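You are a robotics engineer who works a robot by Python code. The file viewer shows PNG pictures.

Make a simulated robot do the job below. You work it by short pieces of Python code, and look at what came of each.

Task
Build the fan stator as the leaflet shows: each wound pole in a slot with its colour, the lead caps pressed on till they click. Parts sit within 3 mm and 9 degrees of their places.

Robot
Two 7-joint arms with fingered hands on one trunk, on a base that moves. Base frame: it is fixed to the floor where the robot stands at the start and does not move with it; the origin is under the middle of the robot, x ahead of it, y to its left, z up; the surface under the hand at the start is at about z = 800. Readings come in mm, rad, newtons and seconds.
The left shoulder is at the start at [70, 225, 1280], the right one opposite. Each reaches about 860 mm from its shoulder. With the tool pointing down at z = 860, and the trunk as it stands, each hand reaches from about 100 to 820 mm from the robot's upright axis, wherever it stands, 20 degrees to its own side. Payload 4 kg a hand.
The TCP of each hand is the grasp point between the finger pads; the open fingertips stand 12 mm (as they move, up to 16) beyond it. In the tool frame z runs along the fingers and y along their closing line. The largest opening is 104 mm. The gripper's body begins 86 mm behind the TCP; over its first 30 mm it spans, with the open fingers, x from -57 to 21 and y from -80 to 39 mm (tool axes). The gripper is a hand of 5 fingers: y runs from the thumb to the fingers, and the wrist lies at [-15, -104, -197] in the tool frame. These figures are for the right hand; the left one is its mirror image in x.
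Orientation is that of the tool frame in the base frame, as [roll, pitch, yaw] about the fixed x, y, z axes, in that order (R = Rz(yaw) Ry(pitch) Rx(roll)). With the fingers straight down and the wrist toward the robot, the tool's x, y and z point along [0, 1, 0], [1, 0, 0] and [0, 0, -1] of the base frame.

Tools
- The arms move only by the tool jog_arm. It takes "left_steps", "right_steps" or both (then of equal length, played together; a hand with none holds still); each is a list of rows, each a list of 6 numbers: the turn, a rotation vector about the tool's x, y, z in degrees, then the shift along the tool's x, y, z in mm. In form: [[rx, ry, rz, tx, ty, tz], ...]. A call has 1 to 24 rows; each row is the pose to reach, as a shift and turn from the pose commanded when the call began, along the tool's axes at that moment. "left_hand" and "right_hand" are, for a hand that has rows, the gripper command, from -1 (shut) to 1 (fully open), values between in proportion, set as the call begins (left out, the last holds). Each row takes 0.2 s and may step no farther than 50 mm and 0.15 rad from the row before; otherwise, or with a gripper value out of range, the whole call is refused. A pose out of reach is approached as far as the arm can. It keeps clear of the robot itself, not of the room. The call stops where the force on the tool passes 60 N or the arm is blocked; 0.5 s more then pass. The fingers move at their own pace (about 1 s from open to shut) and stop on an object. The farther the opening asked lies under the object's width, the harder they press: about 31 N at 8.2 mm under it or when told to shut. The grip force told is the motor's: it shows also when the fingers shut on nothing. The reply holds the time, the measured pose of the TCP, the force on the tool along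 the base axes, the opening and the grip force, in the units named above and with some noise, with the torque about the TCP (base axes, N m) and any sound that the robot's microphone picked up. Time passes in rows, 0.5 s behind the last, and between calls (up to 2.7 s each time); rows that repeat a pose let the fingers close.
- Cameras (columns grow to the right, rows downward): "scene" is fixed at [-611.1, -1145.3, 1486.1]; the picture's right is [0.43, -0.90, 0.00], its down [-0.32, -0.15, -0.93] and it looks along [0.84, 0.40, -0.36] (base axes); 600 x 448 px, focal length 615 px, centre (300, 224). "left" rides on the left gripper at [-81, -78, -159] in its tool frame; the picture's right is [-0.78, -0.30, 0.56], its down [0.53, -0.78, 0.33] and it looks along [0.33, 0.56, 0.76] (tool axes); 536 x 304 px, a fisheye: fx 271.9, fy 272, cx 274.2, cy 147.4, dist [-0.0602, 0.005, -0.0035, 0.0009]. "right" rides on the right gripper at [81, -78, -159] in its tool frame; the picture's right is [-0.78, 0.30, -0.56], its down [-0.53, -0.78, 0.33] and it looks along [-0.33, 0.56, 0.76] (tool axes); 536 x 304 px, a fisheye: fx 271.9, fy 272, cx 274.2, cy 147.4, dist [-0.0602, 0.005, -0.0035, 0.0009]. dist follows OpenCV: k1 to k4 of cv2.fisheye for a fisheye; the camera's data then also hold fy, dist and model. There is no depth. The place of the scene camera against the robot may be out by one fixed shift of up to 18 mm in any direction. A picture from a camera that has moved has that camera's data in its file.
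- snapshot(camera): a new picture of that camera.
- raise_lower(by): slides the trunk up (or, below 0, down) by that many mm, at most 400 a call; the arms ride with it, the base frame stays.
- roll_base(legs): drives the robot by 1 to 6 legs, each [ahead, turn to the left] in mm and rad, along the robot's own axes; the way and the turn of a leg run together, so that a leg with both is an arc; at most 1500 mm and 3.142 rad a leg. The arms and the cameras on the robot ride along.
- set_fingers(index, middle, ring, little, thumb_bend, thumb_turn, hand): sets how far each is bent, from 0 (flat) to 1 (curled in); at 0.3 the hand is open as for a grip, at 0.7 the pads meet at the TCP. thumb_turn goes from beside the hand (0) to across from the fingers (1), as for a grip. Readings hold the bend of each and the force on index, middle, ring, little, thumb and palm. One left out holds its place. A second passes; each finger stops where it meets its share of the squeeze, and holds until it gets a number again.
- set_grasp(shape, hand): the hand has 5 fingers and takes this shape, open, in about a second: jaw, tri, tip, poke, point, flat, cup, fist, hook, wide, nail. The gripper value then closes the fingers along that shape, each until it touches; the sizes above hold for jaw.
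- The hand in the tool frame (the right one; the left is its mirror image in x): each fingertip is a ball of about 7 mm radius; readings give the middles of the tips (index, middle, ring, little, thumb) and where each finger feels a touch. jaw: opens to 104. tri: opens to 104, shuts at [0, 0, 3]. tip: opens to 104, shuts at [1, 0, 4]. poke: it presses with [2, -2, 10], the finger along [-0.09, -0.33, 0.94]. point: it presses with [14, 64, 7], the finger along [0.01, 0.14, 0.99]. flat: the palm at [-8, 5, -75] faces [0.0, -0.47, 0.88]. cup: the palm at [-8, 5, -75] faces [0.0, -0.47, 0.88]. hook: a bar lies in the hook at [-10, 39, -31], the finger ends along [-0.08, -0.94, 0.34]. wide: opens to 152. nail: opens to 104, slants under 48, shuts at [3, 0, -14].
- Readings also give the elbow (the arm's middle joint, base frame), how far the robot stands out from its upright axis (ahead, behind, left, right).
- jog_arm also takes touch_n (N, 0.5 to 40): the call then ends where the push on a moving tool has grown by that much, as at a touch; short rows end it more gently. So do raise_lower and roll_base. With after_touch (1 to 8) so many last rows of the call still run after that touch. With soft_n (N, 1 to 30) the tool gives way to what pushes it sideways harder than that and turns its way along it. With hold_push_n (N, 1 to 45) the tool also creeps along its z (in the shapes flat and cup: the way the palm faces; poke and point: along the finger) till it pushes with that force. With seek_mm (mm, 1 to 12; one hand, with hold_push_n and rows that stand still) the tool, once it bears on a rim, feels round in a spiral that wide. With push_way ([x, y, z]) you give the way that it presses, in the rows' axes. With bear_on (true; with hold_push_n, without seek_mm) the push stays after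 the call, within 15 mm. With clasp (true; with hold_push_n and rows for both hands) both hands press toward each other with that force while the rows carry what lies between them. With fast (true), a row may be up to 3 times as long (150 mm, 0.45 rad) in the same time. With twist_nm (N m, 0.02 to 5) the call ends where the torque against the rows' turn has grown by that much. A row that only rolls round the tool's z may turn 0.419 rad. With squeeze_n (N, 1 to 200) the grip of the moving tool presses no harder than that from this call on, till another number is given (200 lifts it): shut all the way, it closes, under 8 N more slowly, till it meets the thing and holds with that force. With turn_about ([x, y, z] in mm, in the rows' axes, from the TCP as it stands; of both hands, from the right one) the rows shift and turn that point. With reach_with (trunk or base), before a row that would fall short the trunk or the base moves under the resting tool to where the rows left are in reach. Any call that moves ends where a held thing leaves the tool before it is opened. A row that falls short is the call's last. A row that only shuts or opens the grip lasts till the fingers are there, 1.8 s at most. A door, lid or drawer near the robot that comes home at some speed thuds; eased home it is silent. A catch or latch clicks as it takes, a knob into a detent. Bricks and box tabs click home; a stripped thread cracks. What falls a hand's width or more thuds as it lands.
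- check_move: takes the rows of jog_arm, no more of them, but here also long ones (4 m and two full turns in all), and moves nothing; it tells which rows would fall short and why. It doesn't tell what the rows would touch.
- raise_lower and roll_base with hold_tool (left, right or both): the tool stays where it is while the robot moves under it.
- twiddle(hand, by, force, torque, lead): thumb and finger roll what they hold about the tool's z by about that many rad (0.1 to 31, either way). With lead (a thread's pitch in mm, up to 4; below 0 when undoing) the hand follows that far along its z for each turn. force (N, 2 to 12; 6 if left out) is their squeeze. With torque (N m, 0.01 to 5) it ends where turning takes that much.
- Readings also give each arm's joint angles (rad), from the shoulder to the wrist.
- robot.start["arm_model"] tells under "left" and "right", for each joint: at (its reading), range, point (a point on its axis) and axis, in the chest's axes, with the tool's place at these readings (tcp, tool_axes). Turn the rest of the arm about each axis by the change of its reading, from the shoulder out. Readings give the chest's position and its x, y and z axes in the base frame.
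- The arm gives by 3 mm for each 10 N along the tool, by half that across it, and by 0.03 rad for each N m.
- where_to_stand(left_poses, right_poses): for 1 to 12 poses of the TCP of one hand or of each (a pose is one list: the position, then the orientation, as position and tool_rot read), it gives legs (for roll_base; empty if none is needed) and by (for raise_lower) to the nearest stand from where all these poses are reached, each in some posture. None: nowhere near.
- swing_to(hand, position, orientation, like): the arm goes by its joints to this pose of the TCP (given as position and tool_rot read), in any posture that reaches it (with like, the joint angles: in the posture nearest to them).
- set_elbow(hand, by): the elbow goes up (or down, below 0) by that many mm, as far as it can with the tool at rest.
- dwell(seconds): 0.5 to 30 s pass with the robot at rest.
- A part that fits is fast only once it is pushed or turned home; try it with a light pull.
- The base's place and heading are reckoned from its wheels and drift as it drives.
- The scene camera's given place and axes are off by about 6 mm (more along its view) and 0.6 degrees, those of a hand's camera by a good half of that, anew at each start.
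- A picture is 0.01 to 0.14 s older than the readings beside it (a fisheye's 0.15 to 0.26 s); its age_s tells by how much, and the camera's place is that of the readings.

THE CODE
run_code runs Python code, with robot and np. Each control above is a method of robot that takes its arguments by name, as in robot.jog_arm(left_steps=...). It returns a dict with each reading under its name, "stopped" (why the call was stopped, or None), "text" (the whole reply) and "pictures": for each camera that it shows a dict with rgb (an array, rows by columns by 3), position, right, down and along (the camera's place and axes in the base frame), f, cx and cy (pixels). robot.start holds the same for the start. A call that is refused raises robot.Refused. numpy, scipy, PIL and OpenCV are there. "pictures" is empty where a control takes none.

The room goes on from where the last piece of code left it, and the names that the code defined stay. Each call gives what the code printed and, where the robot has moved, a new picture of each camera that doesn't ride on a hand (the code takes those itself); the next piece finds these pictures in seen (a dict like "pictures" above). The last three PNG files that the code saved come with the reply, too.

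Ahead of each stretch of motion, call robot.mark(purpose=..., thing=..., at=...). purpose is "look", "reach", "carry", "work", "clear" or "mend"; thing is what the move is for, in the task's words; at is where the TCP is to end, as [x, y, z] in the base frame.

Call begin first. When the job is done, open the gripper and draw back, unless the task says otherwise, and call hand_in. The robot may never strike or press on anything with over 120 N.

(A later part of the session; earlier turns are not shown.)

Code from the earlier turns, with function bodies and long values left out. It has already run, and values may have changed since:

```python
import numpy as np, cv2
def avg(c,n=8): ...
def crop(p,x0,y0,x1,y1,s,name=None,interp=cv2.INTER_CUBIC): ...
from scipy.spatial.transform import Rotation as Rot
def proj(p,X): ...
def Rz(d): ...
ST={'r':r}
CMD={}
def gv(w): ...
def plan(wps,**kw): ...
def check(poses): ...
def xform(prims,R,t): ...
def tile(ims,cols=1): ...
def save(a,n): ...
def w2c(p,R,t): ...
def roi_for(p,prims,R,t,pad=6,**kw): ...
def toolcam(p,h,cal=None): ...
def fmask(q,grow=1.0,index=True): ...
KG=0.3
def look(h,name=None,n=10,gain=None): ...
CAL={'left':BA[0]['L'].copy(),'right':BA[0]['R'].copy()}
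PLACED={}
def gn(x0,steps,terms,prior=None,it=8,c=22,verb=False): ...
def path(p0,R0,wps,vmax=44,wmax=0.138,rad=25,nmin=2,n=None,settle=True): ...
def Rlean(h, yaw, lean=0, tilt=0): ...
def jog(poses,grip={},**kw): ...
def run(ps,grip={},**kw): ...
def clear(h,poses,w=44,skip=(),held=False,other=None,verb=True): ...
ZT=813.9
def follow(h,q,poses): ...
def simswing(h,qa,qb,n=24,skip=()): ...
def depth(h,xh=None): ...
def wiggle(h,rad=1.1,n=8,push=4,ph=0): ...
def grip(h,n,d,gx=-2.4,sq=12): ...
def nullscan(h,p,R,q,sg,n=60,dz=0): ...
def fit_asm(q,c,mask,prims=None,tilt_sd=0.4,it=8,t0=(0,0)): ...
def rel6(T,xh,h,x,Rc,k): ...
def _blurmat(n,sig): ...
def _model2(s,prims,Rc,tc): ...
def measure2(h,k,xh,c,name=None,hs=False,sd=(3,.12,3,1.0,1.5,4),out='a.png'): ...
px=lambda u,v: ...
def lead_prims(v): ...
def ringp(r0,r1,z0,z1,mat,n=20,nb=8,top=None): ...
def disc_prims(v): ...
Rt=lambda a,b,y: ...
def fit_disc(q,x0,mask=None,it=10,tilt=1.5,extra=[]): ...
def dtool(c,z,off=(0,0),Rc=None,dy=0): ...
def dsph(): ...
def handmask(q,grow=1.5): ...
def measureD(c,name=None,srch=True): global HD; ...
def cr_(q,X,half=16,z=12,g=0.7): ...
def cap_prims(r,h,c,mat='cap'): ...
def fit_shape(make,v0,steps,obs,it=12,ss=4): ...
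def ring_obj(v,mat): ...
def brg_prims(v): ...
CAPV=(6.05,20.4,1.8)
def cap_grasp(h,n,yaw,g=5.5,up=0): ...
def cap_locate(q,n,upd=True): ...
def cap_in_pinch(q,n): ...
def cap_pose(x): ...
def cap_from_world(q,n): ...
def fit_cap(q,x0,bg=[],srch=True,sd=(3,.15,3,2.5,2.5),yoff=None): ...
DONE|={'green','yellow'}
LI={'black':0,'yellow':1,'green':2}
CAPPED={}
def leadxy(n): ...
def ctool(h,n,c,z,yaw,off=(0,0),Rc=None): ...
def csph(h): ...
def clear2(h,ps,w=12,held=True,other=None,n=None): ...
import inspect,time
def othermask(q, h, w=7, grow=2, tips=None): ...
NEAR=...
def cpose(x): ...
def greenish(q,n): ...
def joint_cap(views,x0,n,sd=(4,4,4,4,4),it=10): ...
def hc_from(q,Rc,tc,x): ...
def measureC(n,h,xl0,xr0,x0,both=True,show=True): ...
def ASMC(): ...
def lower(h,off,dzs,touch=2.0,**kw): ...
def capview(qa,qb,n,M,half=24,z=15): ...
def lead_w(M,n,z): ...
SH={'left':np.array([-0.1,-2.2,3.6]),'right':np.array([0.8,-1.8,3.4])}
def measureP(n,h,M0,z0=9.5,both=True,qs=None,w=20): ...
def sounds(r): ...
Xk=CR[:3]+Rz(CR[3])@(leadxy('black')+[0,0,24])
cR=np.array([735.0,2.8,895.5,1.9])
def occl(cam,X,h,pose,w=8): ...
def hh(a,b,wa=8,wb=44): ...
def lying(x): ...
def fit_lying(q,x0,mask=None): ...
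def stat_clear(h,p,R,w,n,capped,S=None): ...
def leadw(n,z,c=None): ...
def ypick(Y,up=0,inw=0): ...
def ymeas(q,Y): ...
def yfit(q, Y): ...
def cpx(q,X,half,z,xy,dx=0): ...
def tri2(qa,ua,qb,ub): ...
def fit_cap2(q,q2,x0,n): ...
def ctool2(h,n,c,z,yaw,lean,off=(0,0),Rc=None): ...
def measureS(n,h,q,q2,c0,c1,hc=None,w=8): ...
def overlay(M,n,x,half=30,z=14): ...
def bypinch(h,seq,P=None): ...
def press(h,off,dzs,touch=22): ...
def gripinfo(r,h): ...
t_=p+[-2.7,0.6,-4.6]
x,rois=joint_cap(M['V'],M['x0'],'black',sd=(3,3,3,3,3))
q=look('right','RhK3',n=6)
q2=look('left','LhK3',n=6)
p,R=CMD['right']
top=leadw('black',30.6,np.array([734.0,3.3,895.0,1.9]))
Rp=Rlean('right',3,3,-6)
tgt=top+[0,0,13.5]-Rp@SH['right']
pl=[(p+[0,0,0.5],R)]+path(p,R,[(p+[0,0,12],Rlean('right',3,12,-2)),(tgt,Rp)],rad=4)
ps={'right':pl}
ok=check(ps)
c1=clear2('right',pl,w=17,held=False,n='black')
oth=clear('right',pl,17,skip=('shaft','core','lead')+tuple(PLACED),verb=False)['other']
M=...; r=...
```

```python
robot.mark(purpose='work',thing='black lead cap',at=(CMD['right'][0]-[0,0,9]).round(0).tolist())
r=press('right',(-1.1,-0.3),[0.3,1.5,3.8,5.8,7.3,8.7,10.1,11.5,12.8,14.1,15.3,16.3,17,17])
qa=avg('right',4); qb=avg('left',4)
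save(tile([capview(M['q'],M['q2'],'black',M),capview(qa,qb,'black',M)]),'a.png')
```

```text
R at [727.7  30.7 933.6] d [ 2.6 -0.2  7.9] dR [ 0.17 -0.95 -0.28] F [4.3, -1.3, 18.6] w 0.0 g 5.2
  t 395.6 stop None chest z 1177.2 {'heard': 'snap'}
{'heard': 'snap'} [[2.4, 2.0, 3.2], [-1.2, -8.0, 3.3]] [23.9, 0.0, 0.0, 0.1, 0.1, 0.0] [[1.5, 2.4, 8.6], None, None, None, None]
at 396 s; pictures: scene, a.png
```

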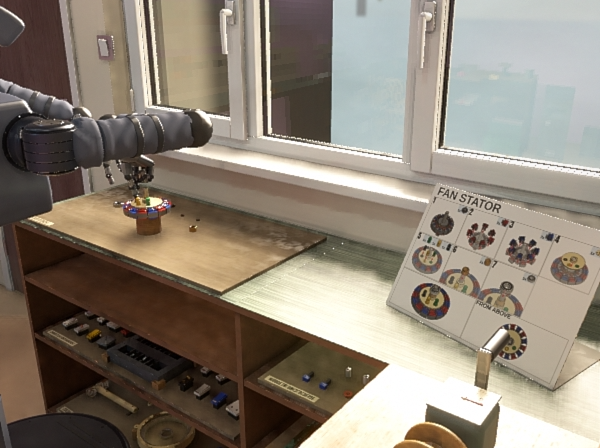

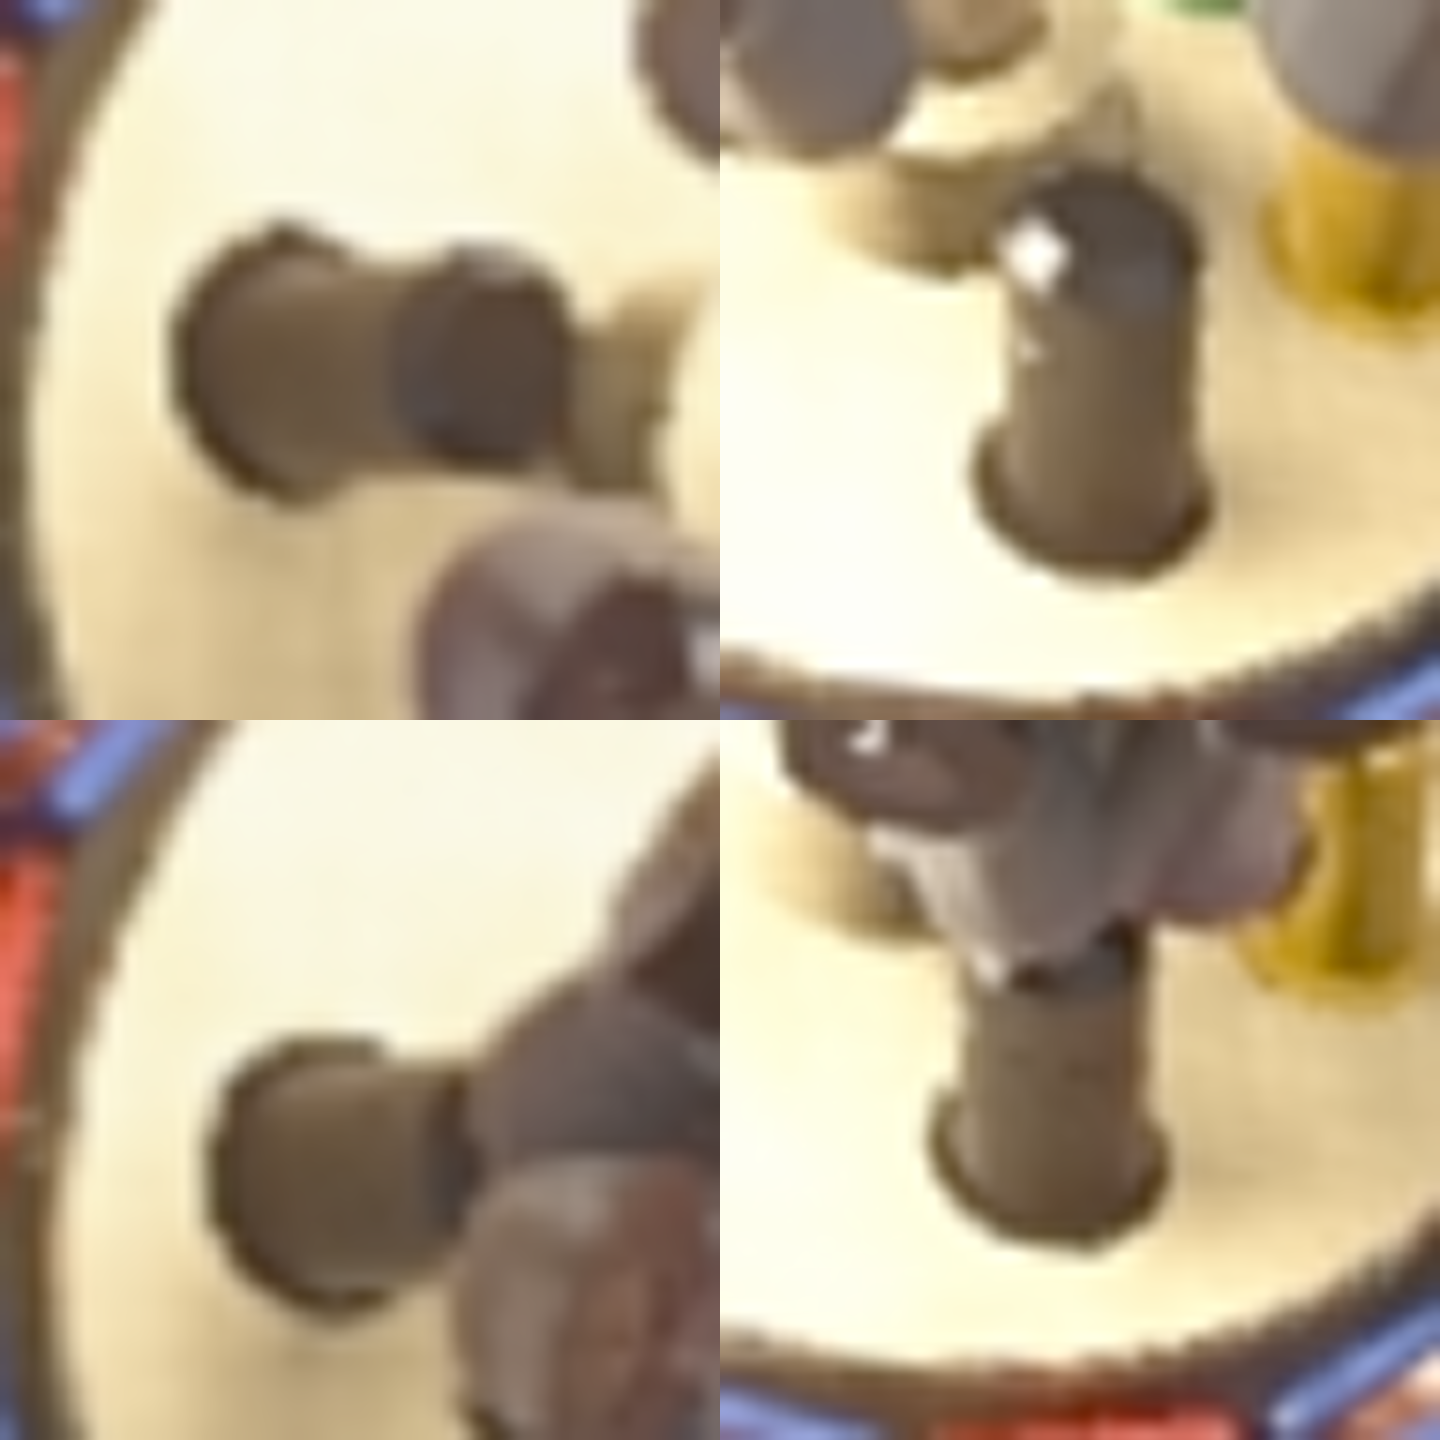

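```python
CAPPED['black']=8.3; p,R=CMD['right']; SLV=np.array([789,-115.]); YS=19
TRI={'right':np.array([0.2,-0.5,3.8]),'left':np.array([-0.2,-0.5,3.8])}
Rs=Rlean('right',YS,0); hvS=(np.r_[SLV,ZT+9.7+32]-Rs@TRI['right'],Rs)
pl=path(p,R,[(p+[-2,4,50],R),(np.array([755,-25,985.]),Rlean('right',10,1,-3)),(np.array([785,-105,935.]),Rs),hvS]); ps={'right':pl}
ok=check(ps); c1=clear2('right',pl[1:],w=70,held=False,n='black'); c0=clear2('right',pl[:2],w=30,held=False,n='black'); oth=clear('right',pl,70,skip=('shaft','core','lead')+tuple(PLACED),verb=False); print(len(pl),ok[:30],oth['other'],oth['sill'],[a.round(0).tolist() for a,b in pl])
print([stat_clear('right',a,b,w,None,CAPPED) for (a,b),w in zip(pl,[15,35,55,70])][1:],stat_clear('right',*hvS,104,None,CAPPED),stat_clear('right',hvS[0]-[0,0,32],Rs,40,None,CAPPED))
```

```text
right {'yellow': (20.7, 0, 15), 'shaft': (22.5, 0, 6)}
right {'yellow': (11.0, 0, 15), 'hub': (15.3, 0, 0), 'shaft': (16.5, 0, 6), 'disc': (17.8, 0, 0)}
9 every row is in reach
right fi (51.1, 0, 22) (148.9, 8, 13) [[724.0, 33.0, 949.0], [731.0, 21.0, 977.0], [749.0, -15.0, 982.0], [764.0, -50.0, 970.0], [777.0, -83.0, 948.0], [786.0, -106.0, 919.0], [788.0, -113.0, 878.0], [790.0, -115.0, 860.0], [790.0, -115.0, 859.0]]
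[{'shaft': (23.0, 0), 'hub': (49.5, 0), 'disc': (60.3, 0), 'black': (45.6, 0), 'yellow': (44.7, 15), 'green': (54.6, 15)}, {'shaft': (32.5, 15), 'hub': (60.1, 15), 'disc': (65.9, 0), 'black': (66.2, 15), 'yellow': (54.7, 15), 'green': (49.8, 15)}, {'shaft': (51.8, 15), 'hub': (64.8, 15), 'disc': (55.4, 0), 'black': (87.7, 15), 'yellow': (70.2, 15), 'green': (48.2, 15)}] {'shaft': (75.1, 22), 'hub': (96.3, 18), 'disc': (44.9, 18), 'black': (108.2, 22), 'yellow': (90.9, 22), 'green': (79.6, 22)} {'shaft': (55.3, 22), 'hub': (71.7, 22), 'disc': (39.6, 18), 'black': (87.2, 22), 'yellow': (66.2, 22), 'green': (51.5, 22)}
at 396 s; pictures: scene
```

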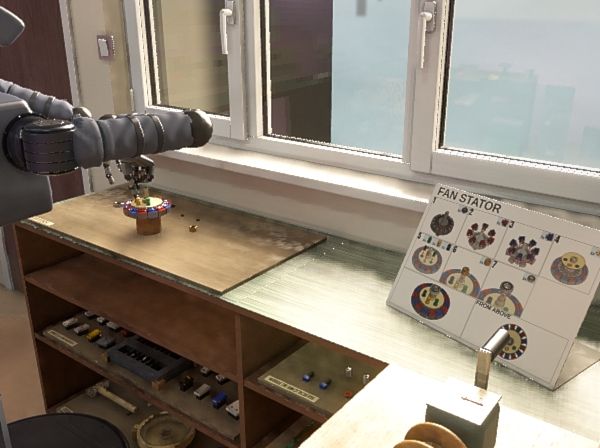

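```python
c1=clear2('right',pl[2:],w=104,held=False,n='black') if False else None
print(min(min(v[0] for v in stat_clear('right',a,b,104,None,CAPPED).values()) for a,b in pl[1:]))
robot.mark(purpose='reach',thing='brass sleeve',at=(hvS[0]-[0,0,32]).round(0).tolist())
r=run(ps,{'right':0.9}); r=robot.set_grasp(shape='tri',hand='right'); ST['r']=r; print(r['right_fingertips'],r['right_width'])
q=look('right','RpS'); q2=look('left','LpS')
save(tile([crop(q,0,0,536,304,1.7),crop(q2,0,0,536,304,1.7)],2),'a.png'); save(tile([cr_(q,np.r_[SLV,ZT+7],30,12),cr_(q2,cR[:3]+[0,0,15],60,6)],2),'b.png')
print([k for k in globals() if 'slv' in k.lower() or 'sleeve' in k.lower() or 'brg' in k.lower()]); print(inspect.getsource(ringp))
```

```text
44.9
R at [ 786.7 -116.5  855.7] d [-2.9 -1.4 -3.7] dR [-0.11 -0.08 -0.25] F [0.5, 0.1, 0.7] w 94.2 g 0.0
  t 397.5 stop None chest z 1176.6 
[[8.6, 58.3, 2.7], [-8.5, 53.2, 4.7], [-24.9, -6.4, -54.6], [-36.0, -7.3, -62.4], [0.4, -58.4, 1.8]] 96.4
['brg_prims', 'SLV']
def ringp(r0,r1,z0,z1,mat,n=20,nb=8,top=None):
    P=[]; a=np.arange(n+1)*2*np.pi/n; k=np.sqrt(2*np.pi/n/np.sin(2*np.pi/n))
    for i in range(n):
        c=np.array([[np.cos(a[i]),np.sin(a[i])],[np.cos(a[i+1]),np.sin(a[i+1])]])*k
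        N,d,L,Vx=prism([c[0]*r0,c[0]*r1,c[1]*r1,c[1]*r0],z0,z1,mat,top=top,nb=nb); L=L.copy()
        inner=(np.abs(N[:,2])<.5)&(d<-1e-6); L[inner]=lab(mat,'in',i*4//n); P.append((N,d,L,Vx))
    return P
at 398 s; pictures: scene, a.png, b.png
```

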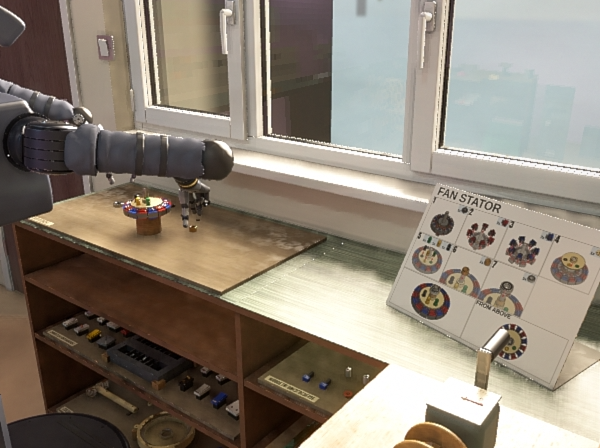

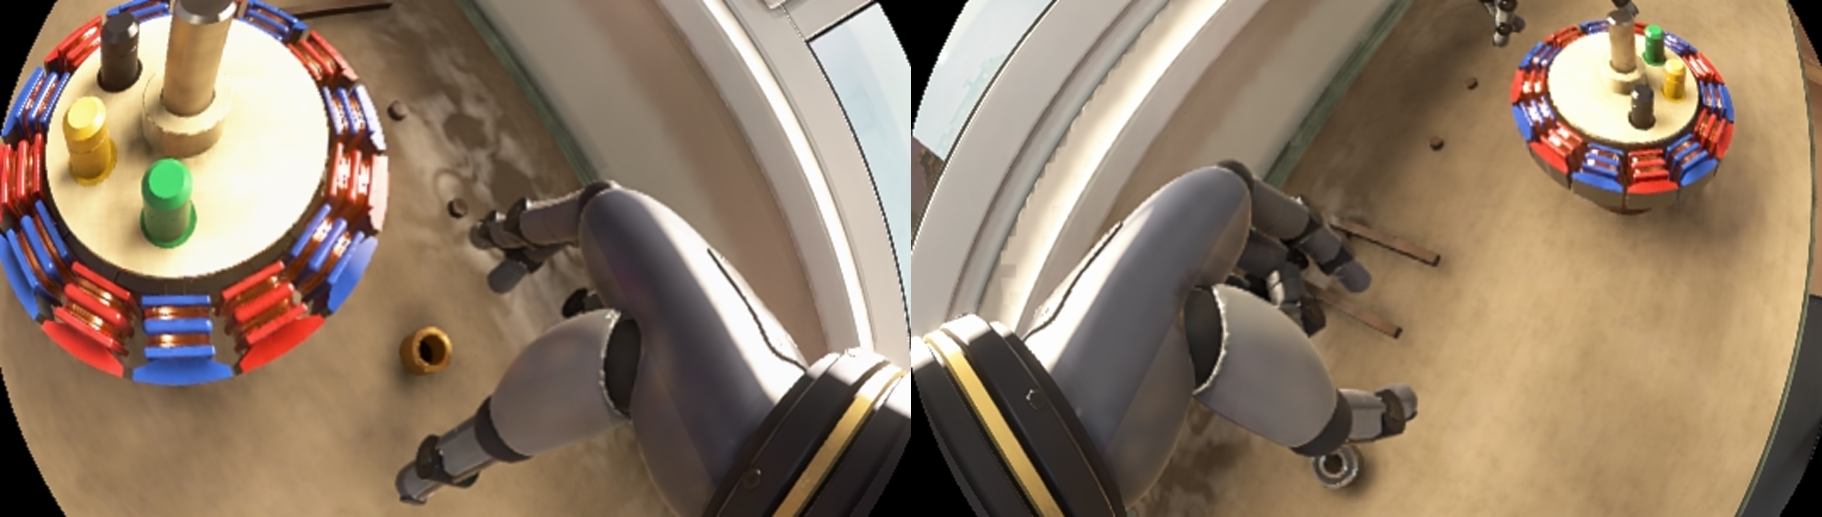

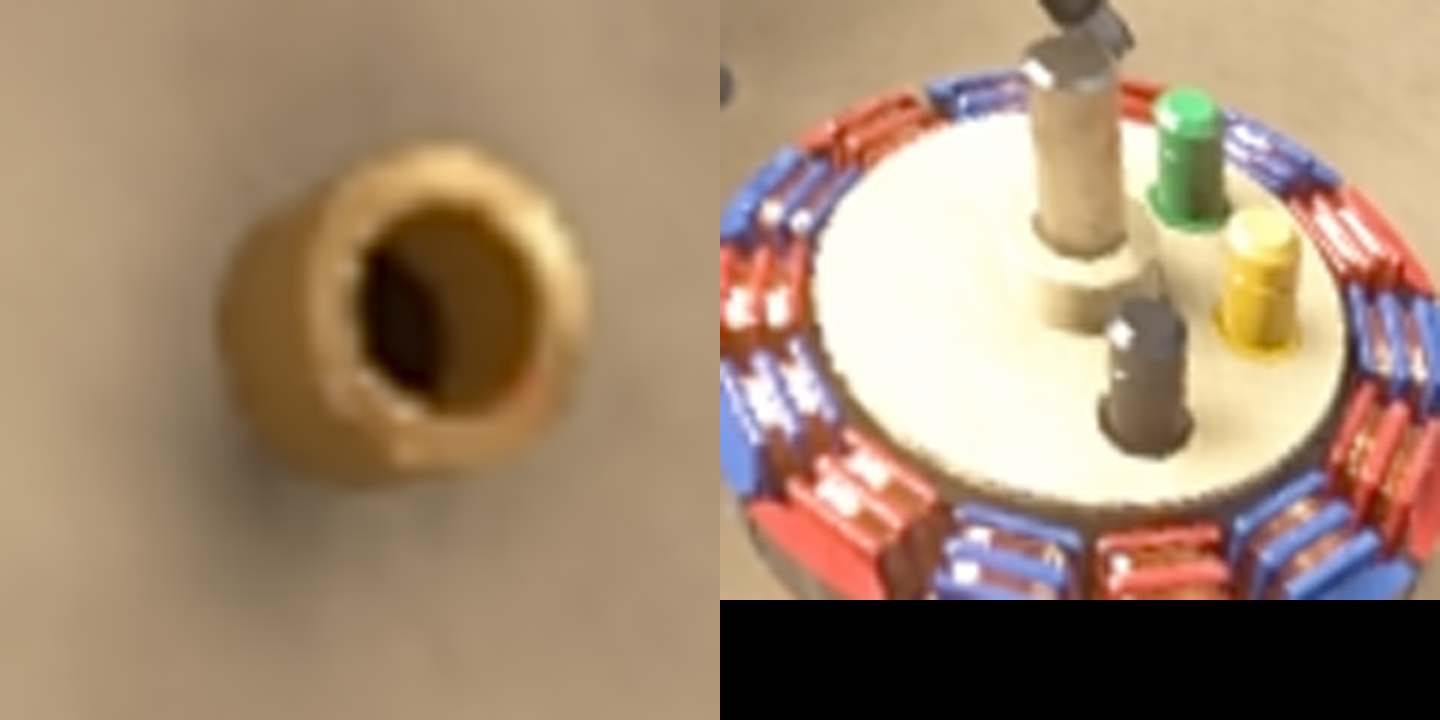

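```python
v,XY,rois=fit_shape(lambda v:ring_obj(v,'slv'),[10.4,7.3,14.4],[.2,.2,.3],[(q,SLV)]); SV=v.copy(); SLV=XY[0].copy(); im0=rois[0].view(9)
xa,fa,ra,Ra=fit_asm(q,cR.copy(),handmask(q),prims=ASMC(),tilt_sd=0.6,it=10); xb,fb,rb,Rb=fit_asm(q2,np.array(M['xb'][:4]),handmask(q2),prims=ASMC(),tilt_sd=0.6,it=8); print(xa.round(2),fa,xb.round(2),fb)
V=[(q,Ra,xa[:3],np.ones((304,536),np.uint8)),(q2,Rb,xb[:3],np.ones((304,536),np.uint8))]; ims=[im0]
NEAR0=list(NEAR)
for n in ('green','yellow','black'):
    NEAR=NEAR0+sum([xform(cap_prims(*CAPV,mat='cap'+k),np.eye(3),leadxy(k)+[0,0,8.3]) for k in CAPPED if k!=n],[])
    x,rs=joint_cap(V,np.r_[leadxy(n)[:2],8.5,0,0],n,sd=(.6,.6,3,2,2)); ims.append(rs[0].view(5))
NEAR=NEAR0; save(tile(ims,2),'a.png'); save(ra.view(2),'b.png')
```

```text
[ 9.52  7.47 18.45] [[789.4, -114.2]]
[734.5    2.13 899.74   1.93  -0.75   0.73] 2.426922811878008 [735.17   4.64 895.16   1.9   -0.09   0.02] 1.3982627629370004
cap bottom from lead [-0.24 -0.1   9.08] tilt [0.25 0.76] sd [0.04 0.04 0.05 0.13 0.12] fit 2.86
cap bottom from lead [-0.04 -0.2   9.09] tilt [0.05 0.28] sd [0.04 0.06 0.05 0.17 0.13] fit 2.85
cap bottom from lead [-0.41 -1.01  9.06] tilt [-2.26  0.97] sd [0.04 0.06 0.05 0.2  0.15] fit 2.78
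at 398 s; pictures: b.png
```

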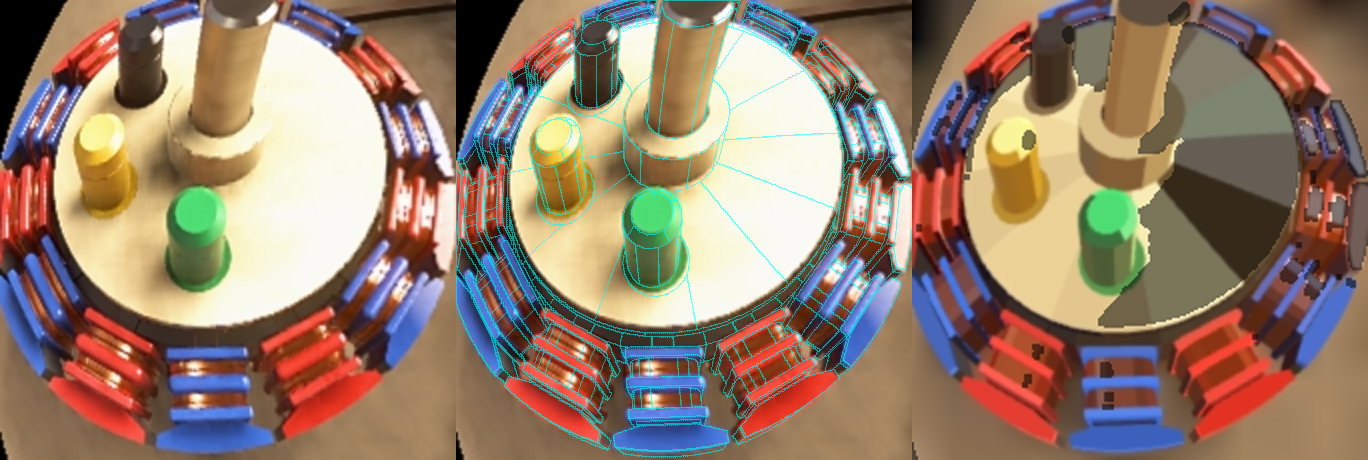

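```python
print(KG,q['T'][0],q['ps'].round(1))
def ring_locate(q,pr,X0,freez=True,mask=None,pad=6,bg=14):
    m=handmask(q,0.5) if mask is None else mask; roi=roi_for(q,pr,np.eye(3),X0,pad=pad,mask=m,ss=4,bg=bg)
    x,f,C=gn(np.array(X0,float),[.3,.3,.5 if freez else 0],[(roi,lambda x:(pr,*w2c(q,np.eye(3),x)),range(3))],c=20,it=12); print(x.round(2),round(f/roi.m.sum(),2)); return x,roi
SP=ring_obj([10.4,7.4,14.4],'slv')
x1,r1=ring_locate(q,SP,[789.5,-114.5,ZT],False); x2,r2=ring_locate(q,SP,[788,-113.5,ZT+3],True)
save(tile([rois[0].view(8),r1.view(8),r2.view(8)]),'a.png')
```

```text
0.3 [ 788.54488415 -115.34551338  858.53135095] [[ 785.4 -116.1  856.1]
 [ 787.2 -116.4  855.8]
 [ 786.1 -115.8  857.6]]
[ 792.41 -114.99  813.9 ] 1.31
[ 790.81 -114.12  817.28] 1.14
at 398 s; pictures: a.png
```

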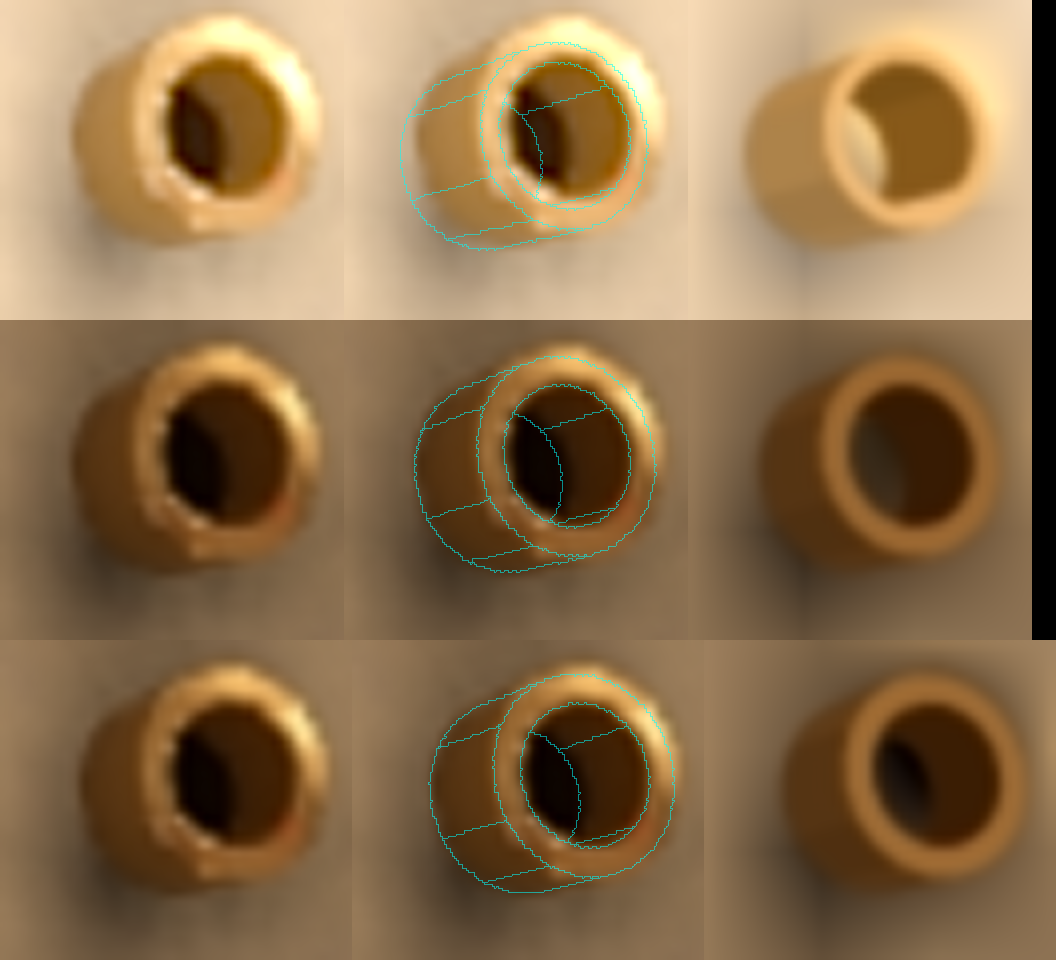

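```python
p,R=CMD['right']; XS=np.array([791.0,-113.9,816.6]); tgt=XS+[0,0,10.0]-Rs@TRI['right']; print(tgt-p)
ps=plan({'right':[(tgt,Rs)]},n=5); print([(a-p).round(1).tolist() for a,b in ps['right']])
r=jog(ps,{'right':gv(36)}); print(r['right_fingertips'],r['right_finger forces'])
q=look('right','RgS'); SP=ring_obj([10.6,7.4,14.4],'slv'); x2,r2=ring_locate(q,SP,XS-[0.5,0,.5],True); p,R=q['T']; print('sleeve foot in tool',(R.T@(x2-p)).round(1))
save(tile([r2.view(8),cr_(q,x2,40,10)]),'a.png')
```

```text
[  2.99298877   1.41919374 -28.13135095]
[[0.5, 0.3, -5.1], [1.5, 0.7, -14.5], [2.5, 1.2, -23.9], [3.0, 1.4, -28.0], [3.0, 1.4, -28.1]]
R at [ 791.2 -115.1  830.3] d [-0.4 -1.2 -0.1] dR [ 0.19  0.19 -0.33] F [0.9, -0.4, 0.6] w 35.9 g 0.0
  t 399.9 stop None chest z 1176.6 
[[7.8, 21.9, 3.5], [-8.5, 23.4, 3.6], [-25.5, -6.9, -55.2], [-36.0, -7.3, -62.4], [1.0, -21.3, 1.7]] [0.0, 0.0, 0.0, 0.0, 0.0, 0.0]
[ 790.41 -114.59  813.49] 1.85
sleeve foot in tool [-0.1 -1.  16.8]
at 400 s; pictures: scene, a.png
```

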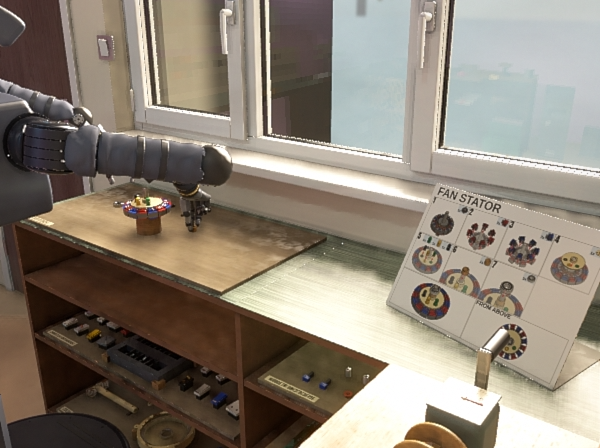

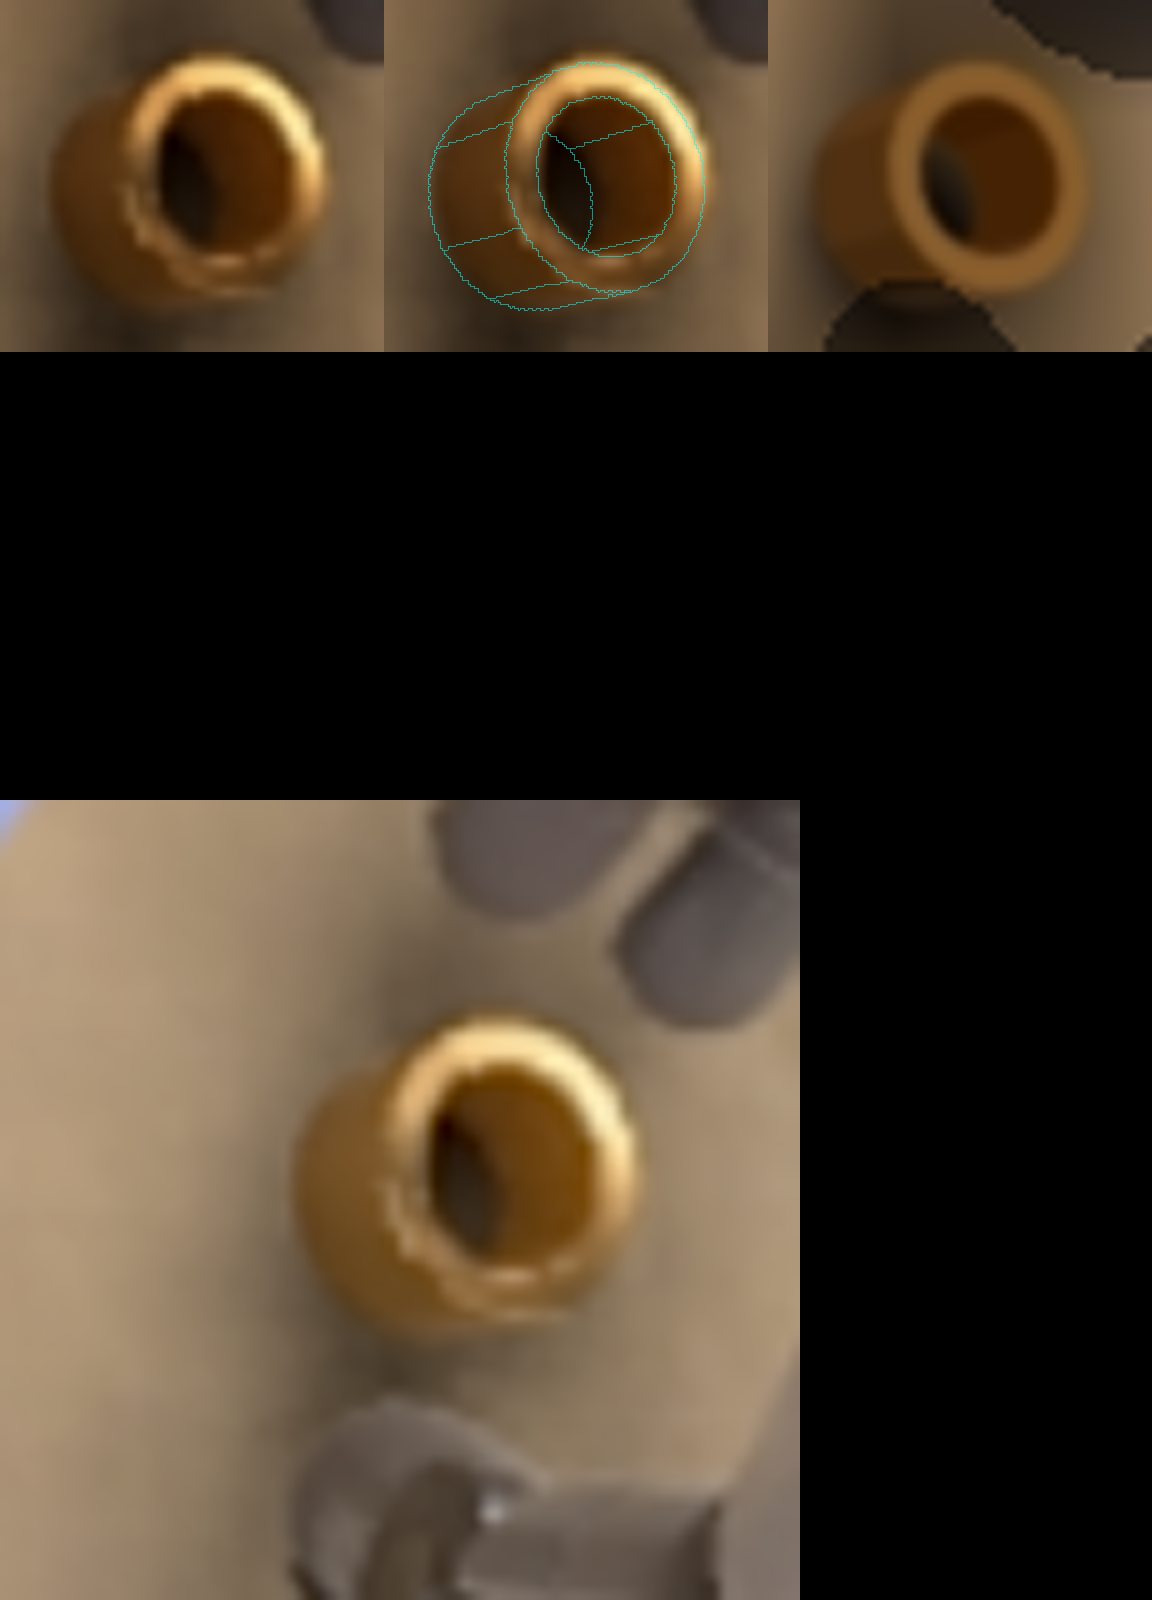

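```python
r=lower('right',(-0.3,-0.1),[2.2,3.6,4.1],1.8)
p,R=CMD['right']; r=jog({'right':[(p,R)]},{'right':-1},squeeze_n=11); print(r['right_fingertips'],r['right_finger forces'],r.get('right_touch'))
q=look('right','RgS2',n=8); p,R=q['T']
def hpose(x): return Rot.from_rotvec(np.radians([x[3],x[4],0])).as_matrix()@np.diag([1,-1,-1.]),np.array(x[:3])
def trimask(q,grow=0.6):
    h=q['h']; sg=1 if h=='right' else -1; m=fmask(q,grow); tips=np.array(q['r'][h+'_fingertips']); t=toolcam(q,h,CAL[h]); i=tips[1]
    for a,b,ra,rb in ((i,i+[0,9,-14],6.5,7.5),(i+[0,9,-14],np.array([-8*sg,38,-62]),9,10)):
        for s in np.linspace(0,1,10):
            c=a+(b-a)*s; rr=(ra+(rb-ra)*s+grow)*272/np.linalg.norm(c-t['position']); uv=proj(t,c); cv2.circle(m,(int(uv[0]*16),int(uv[1]*16)),int(rr*16),0,-1,cv2.LINE_8,4)
    return m
def fit_held(q,pr,x0,sd=(1.5,1.5,2,3,3),bg=[]):
    h=q['h']; t=toolcam(q,h,CAL[h]); I3=w2c(t,np.eye(3),np.zeros(3)); x0=np.array(x0,float); m=trimask(q); mt=fmask(q,0.6,index=False)
    roi=roi_for(t,pr,*hpose(x0),pad=5,mask=mt,ss=4,bg=12); roi.model(xform(pr,*hpose(x0)),*I3); cov=roi.cov.reshape(roi.h,roi.w); a,b,c,d=roi.box
    roi.m=roi.m*((m[b:d,a:c]>0)|(cv2.erode((cov>.5).astype(np.uint8),np.ones((2,2),np.uint8))>0)).ravel()
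    x,f,C=gn(x0,[.25,.25,.4,1,1],[(roi,lambda x:(xform(pr,*hpose(x))+bg,*I3),range(5))],prior=lambda x:4*(x-x0)/np.array(sd),it=10,c=20); print('held',x.round(2),round(f/roi.m.sum(),2)); return x,roi
def tri_centre(r,h):
    t=np.array(r[h+'_fingertips'])[[0,1,4]][:,:2]; A=2*(t[1:]-t[0]); b=(t[1:]**2).sum(1)-(t[0]**2).sum(); c=np.linalg.solve(A,b); return c,np.linalg.norm(t[0]-c)
print(tri_centre(r,'right'),p[2]-ZT)
HS,roi=fit_held(q,SP,[0,-0.5,p[2]-ZT,0,0]); save(roi.view(10),'a.png')
```

```text
R at [ 790.1 -115.3  826.2] d [-0.9 -1.  -0. ] dR [ 0.05  0.05 -0.08] F [0.5, -0.4, -0.1] w 36.7 g 0.1
  t 401.1 stop None chest z 1176.6 
  went [-0.3 -0.1 -4.1] [0.0, 0.1, 0.1, 0.0, 0.1, 0.0] None
R at [ 790.5 -115.6  826.1] d [-0.5 -1.3 -0.1] dR [ 0.03  0.05 -0.14] F [-0.08, -0.05, 0.05] w 16.7 g 11.0
  t 402.8 stop None chest z 1176.6 
[[9.9, 13.3, 4.3], [-8.5, 14.0, 3.8], [-24.3, -7.2, -59.4], [-36.1, -6.9, -65.3], [0.9, -15.1, 2.6]] [5.0, 4.9, 0.0, 0.0, 9.2, 0.0] [[7.0, 10.7, 4.0], [-6.7, 10.2, 4.3], None, None, [1.1, -9.9, 2.4]]
(array([0.20904965, 0.74501948]), np.float64(15.86007738224688)) 12.397542360480998
held [-0.75 -1.3  11.24 -1.59 -3.21] 0.99
at 403 s; pictures: scene, a.png
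```

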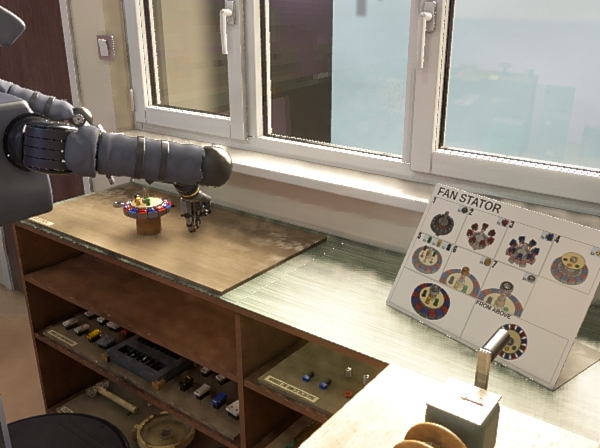

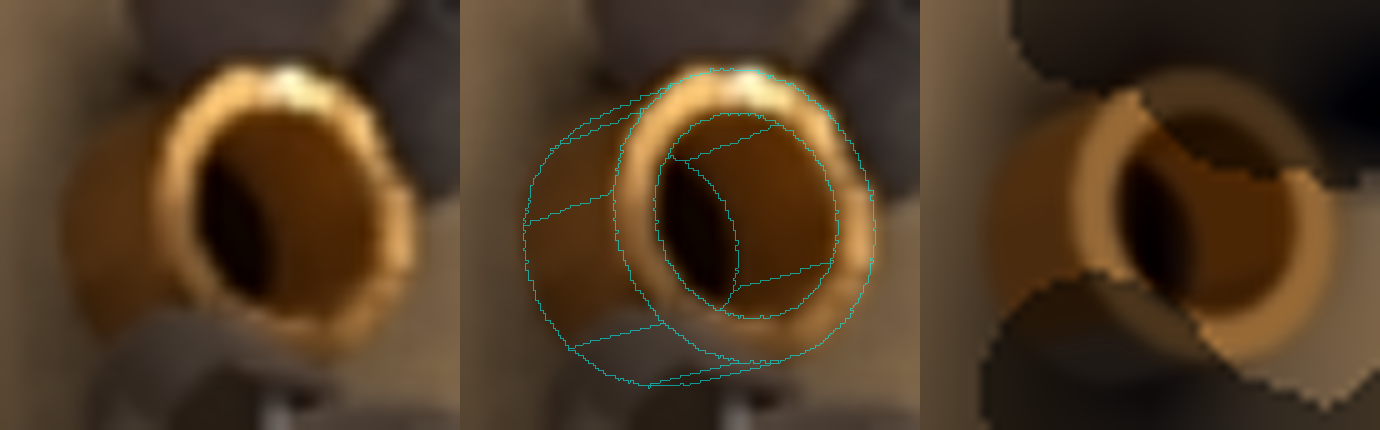

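```python
DONE.add('sleeve'); HS=np.array([0,-0.3,12.4,0,0]); p,R=CMD['right']; cS=np.array([734.3,3.2,895.5,1.9])
def stool(h,H,c,z,yaw,off=(0,0),Rc=None):
    Rc=Rz(c[3]) if Rc is None else Rc; Rh,th=hpose(H); R0=Rc@Rz(-c[3])@Rlean(h,yaw,0); v=np.cross(R0@Rh[:,2],Rc[:,2]); R=Rot.from_rotvec(v).as_matrix()@R0
    return c[:3]+Rc@np.array([off[0],off[1],z])-R@th,R
def ring_clear(poses,H,rad,hgt):
    o=[]
    for p,R in poses:
        c=(p+R@hpose(H)[1]-cS[:3])@Rz(cS[3]); d=[]
        for cc,R_,z1 in [((0,0),7,54),((0,0),69,8.2)]+[(leadxy(k)[:2],6,29.5) for k in LI]:
            a=np.hypot(c[0]-cc[0],c[1]-cc[1])-R_-rad; b=c[2]-z1; d.append(np.hypot(a,b) if a>0 and b>0 else max(a,b))
        o.append(round(min(d),1))
    return o
hv=stool('right',HS,cS,60,YS)
pl=path(p,R,[(p+[0,0,60],R),(np.array([778,-90,965.]),R),(hv[0]+[6,-12,20],hv[1]),hv]); ps={'right':pl}; ok=check(ps)
hc=[min(v[0] for v in stat_clear('right',a,b,18,None,CAPPED).values()) for a,b in pl]; rc=ring_clear(pl,HS,10.6,14.4); oth=min(hh(a,CMD['left'],18,45) for a in pl); print(ok[:30],hc,rc,oth)
T=stool('right',HS,cS,21,YS); print(stat_clear('right',*T,17,None,CAPPED),stat_clear('right',*T,26,None,CAPPED))
if ok.startswith('every') and min(rc)>5 and oth>25:
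    robot.mark(purpose='carry',thing='brass sleeve',at=T[0].round(0).tolist())
    r=run(ps); print(r['right_fingertips'],r['right_finger forces'])
    q=look('right','RhS',n=8); q2=look('left','LhS',n=8); Xs=cS[:3]+[0,0,56]
    save(tile([crop(q,0,0,536,304,1.7),crop(q2,0,0,536,304,1.7)],2),'a.png'); save(tile([cr_(q,Xs,36,12),cr_(q2,Xs,36,12)],2),'b.png')
```

```text
every row is in reach
right fi [41.6, 48.5, 44.3, 56.2, 44.2, 22.7, 10.8, 10.3] [np.float64(51.0), np.float64(47.5), np.float64(38.5), np.float64(51.3), np.float64(37.3), np.float64(17.8), np.float64(6.5), np.float64(6.0)] 118.64731042703474
{'shaft': (1.3, 0), 'hub': (2.2, 0), 'disc': (14.7, 0), 'black': (20.1, 0), 'yellow': (4.7, 15), 'green': (5.8, 15)} {'shaft': (5.8, 0), 'hub': (4.2, 0), 'disc': (14.7, 0), 'black': (22.4, 0), 'yellow': (2.6, 15), 'green': (3.7, 15)}
R at [734.1   0.6 967.4] d [-0.5 -2.7 -0.5] dR [ 0.21 -0.02  0.13] F [0.3, 0.5, -0.4] w 16.0 g 11.1
  t 404.6 stop None chest z 1177.8 
[[9.0, 13.2, 3.6], [-9.0, 14.0, 3.3], [-24.7, -4.0, -65.7], [-36.2, -5.2, -70.4], [-0.2, -16.7, 2.3]] [5.0, 4.9, 0.0, 0.0, 9.1, 0.1]
at 405 s; pictures: scene, a.png, b.png
```

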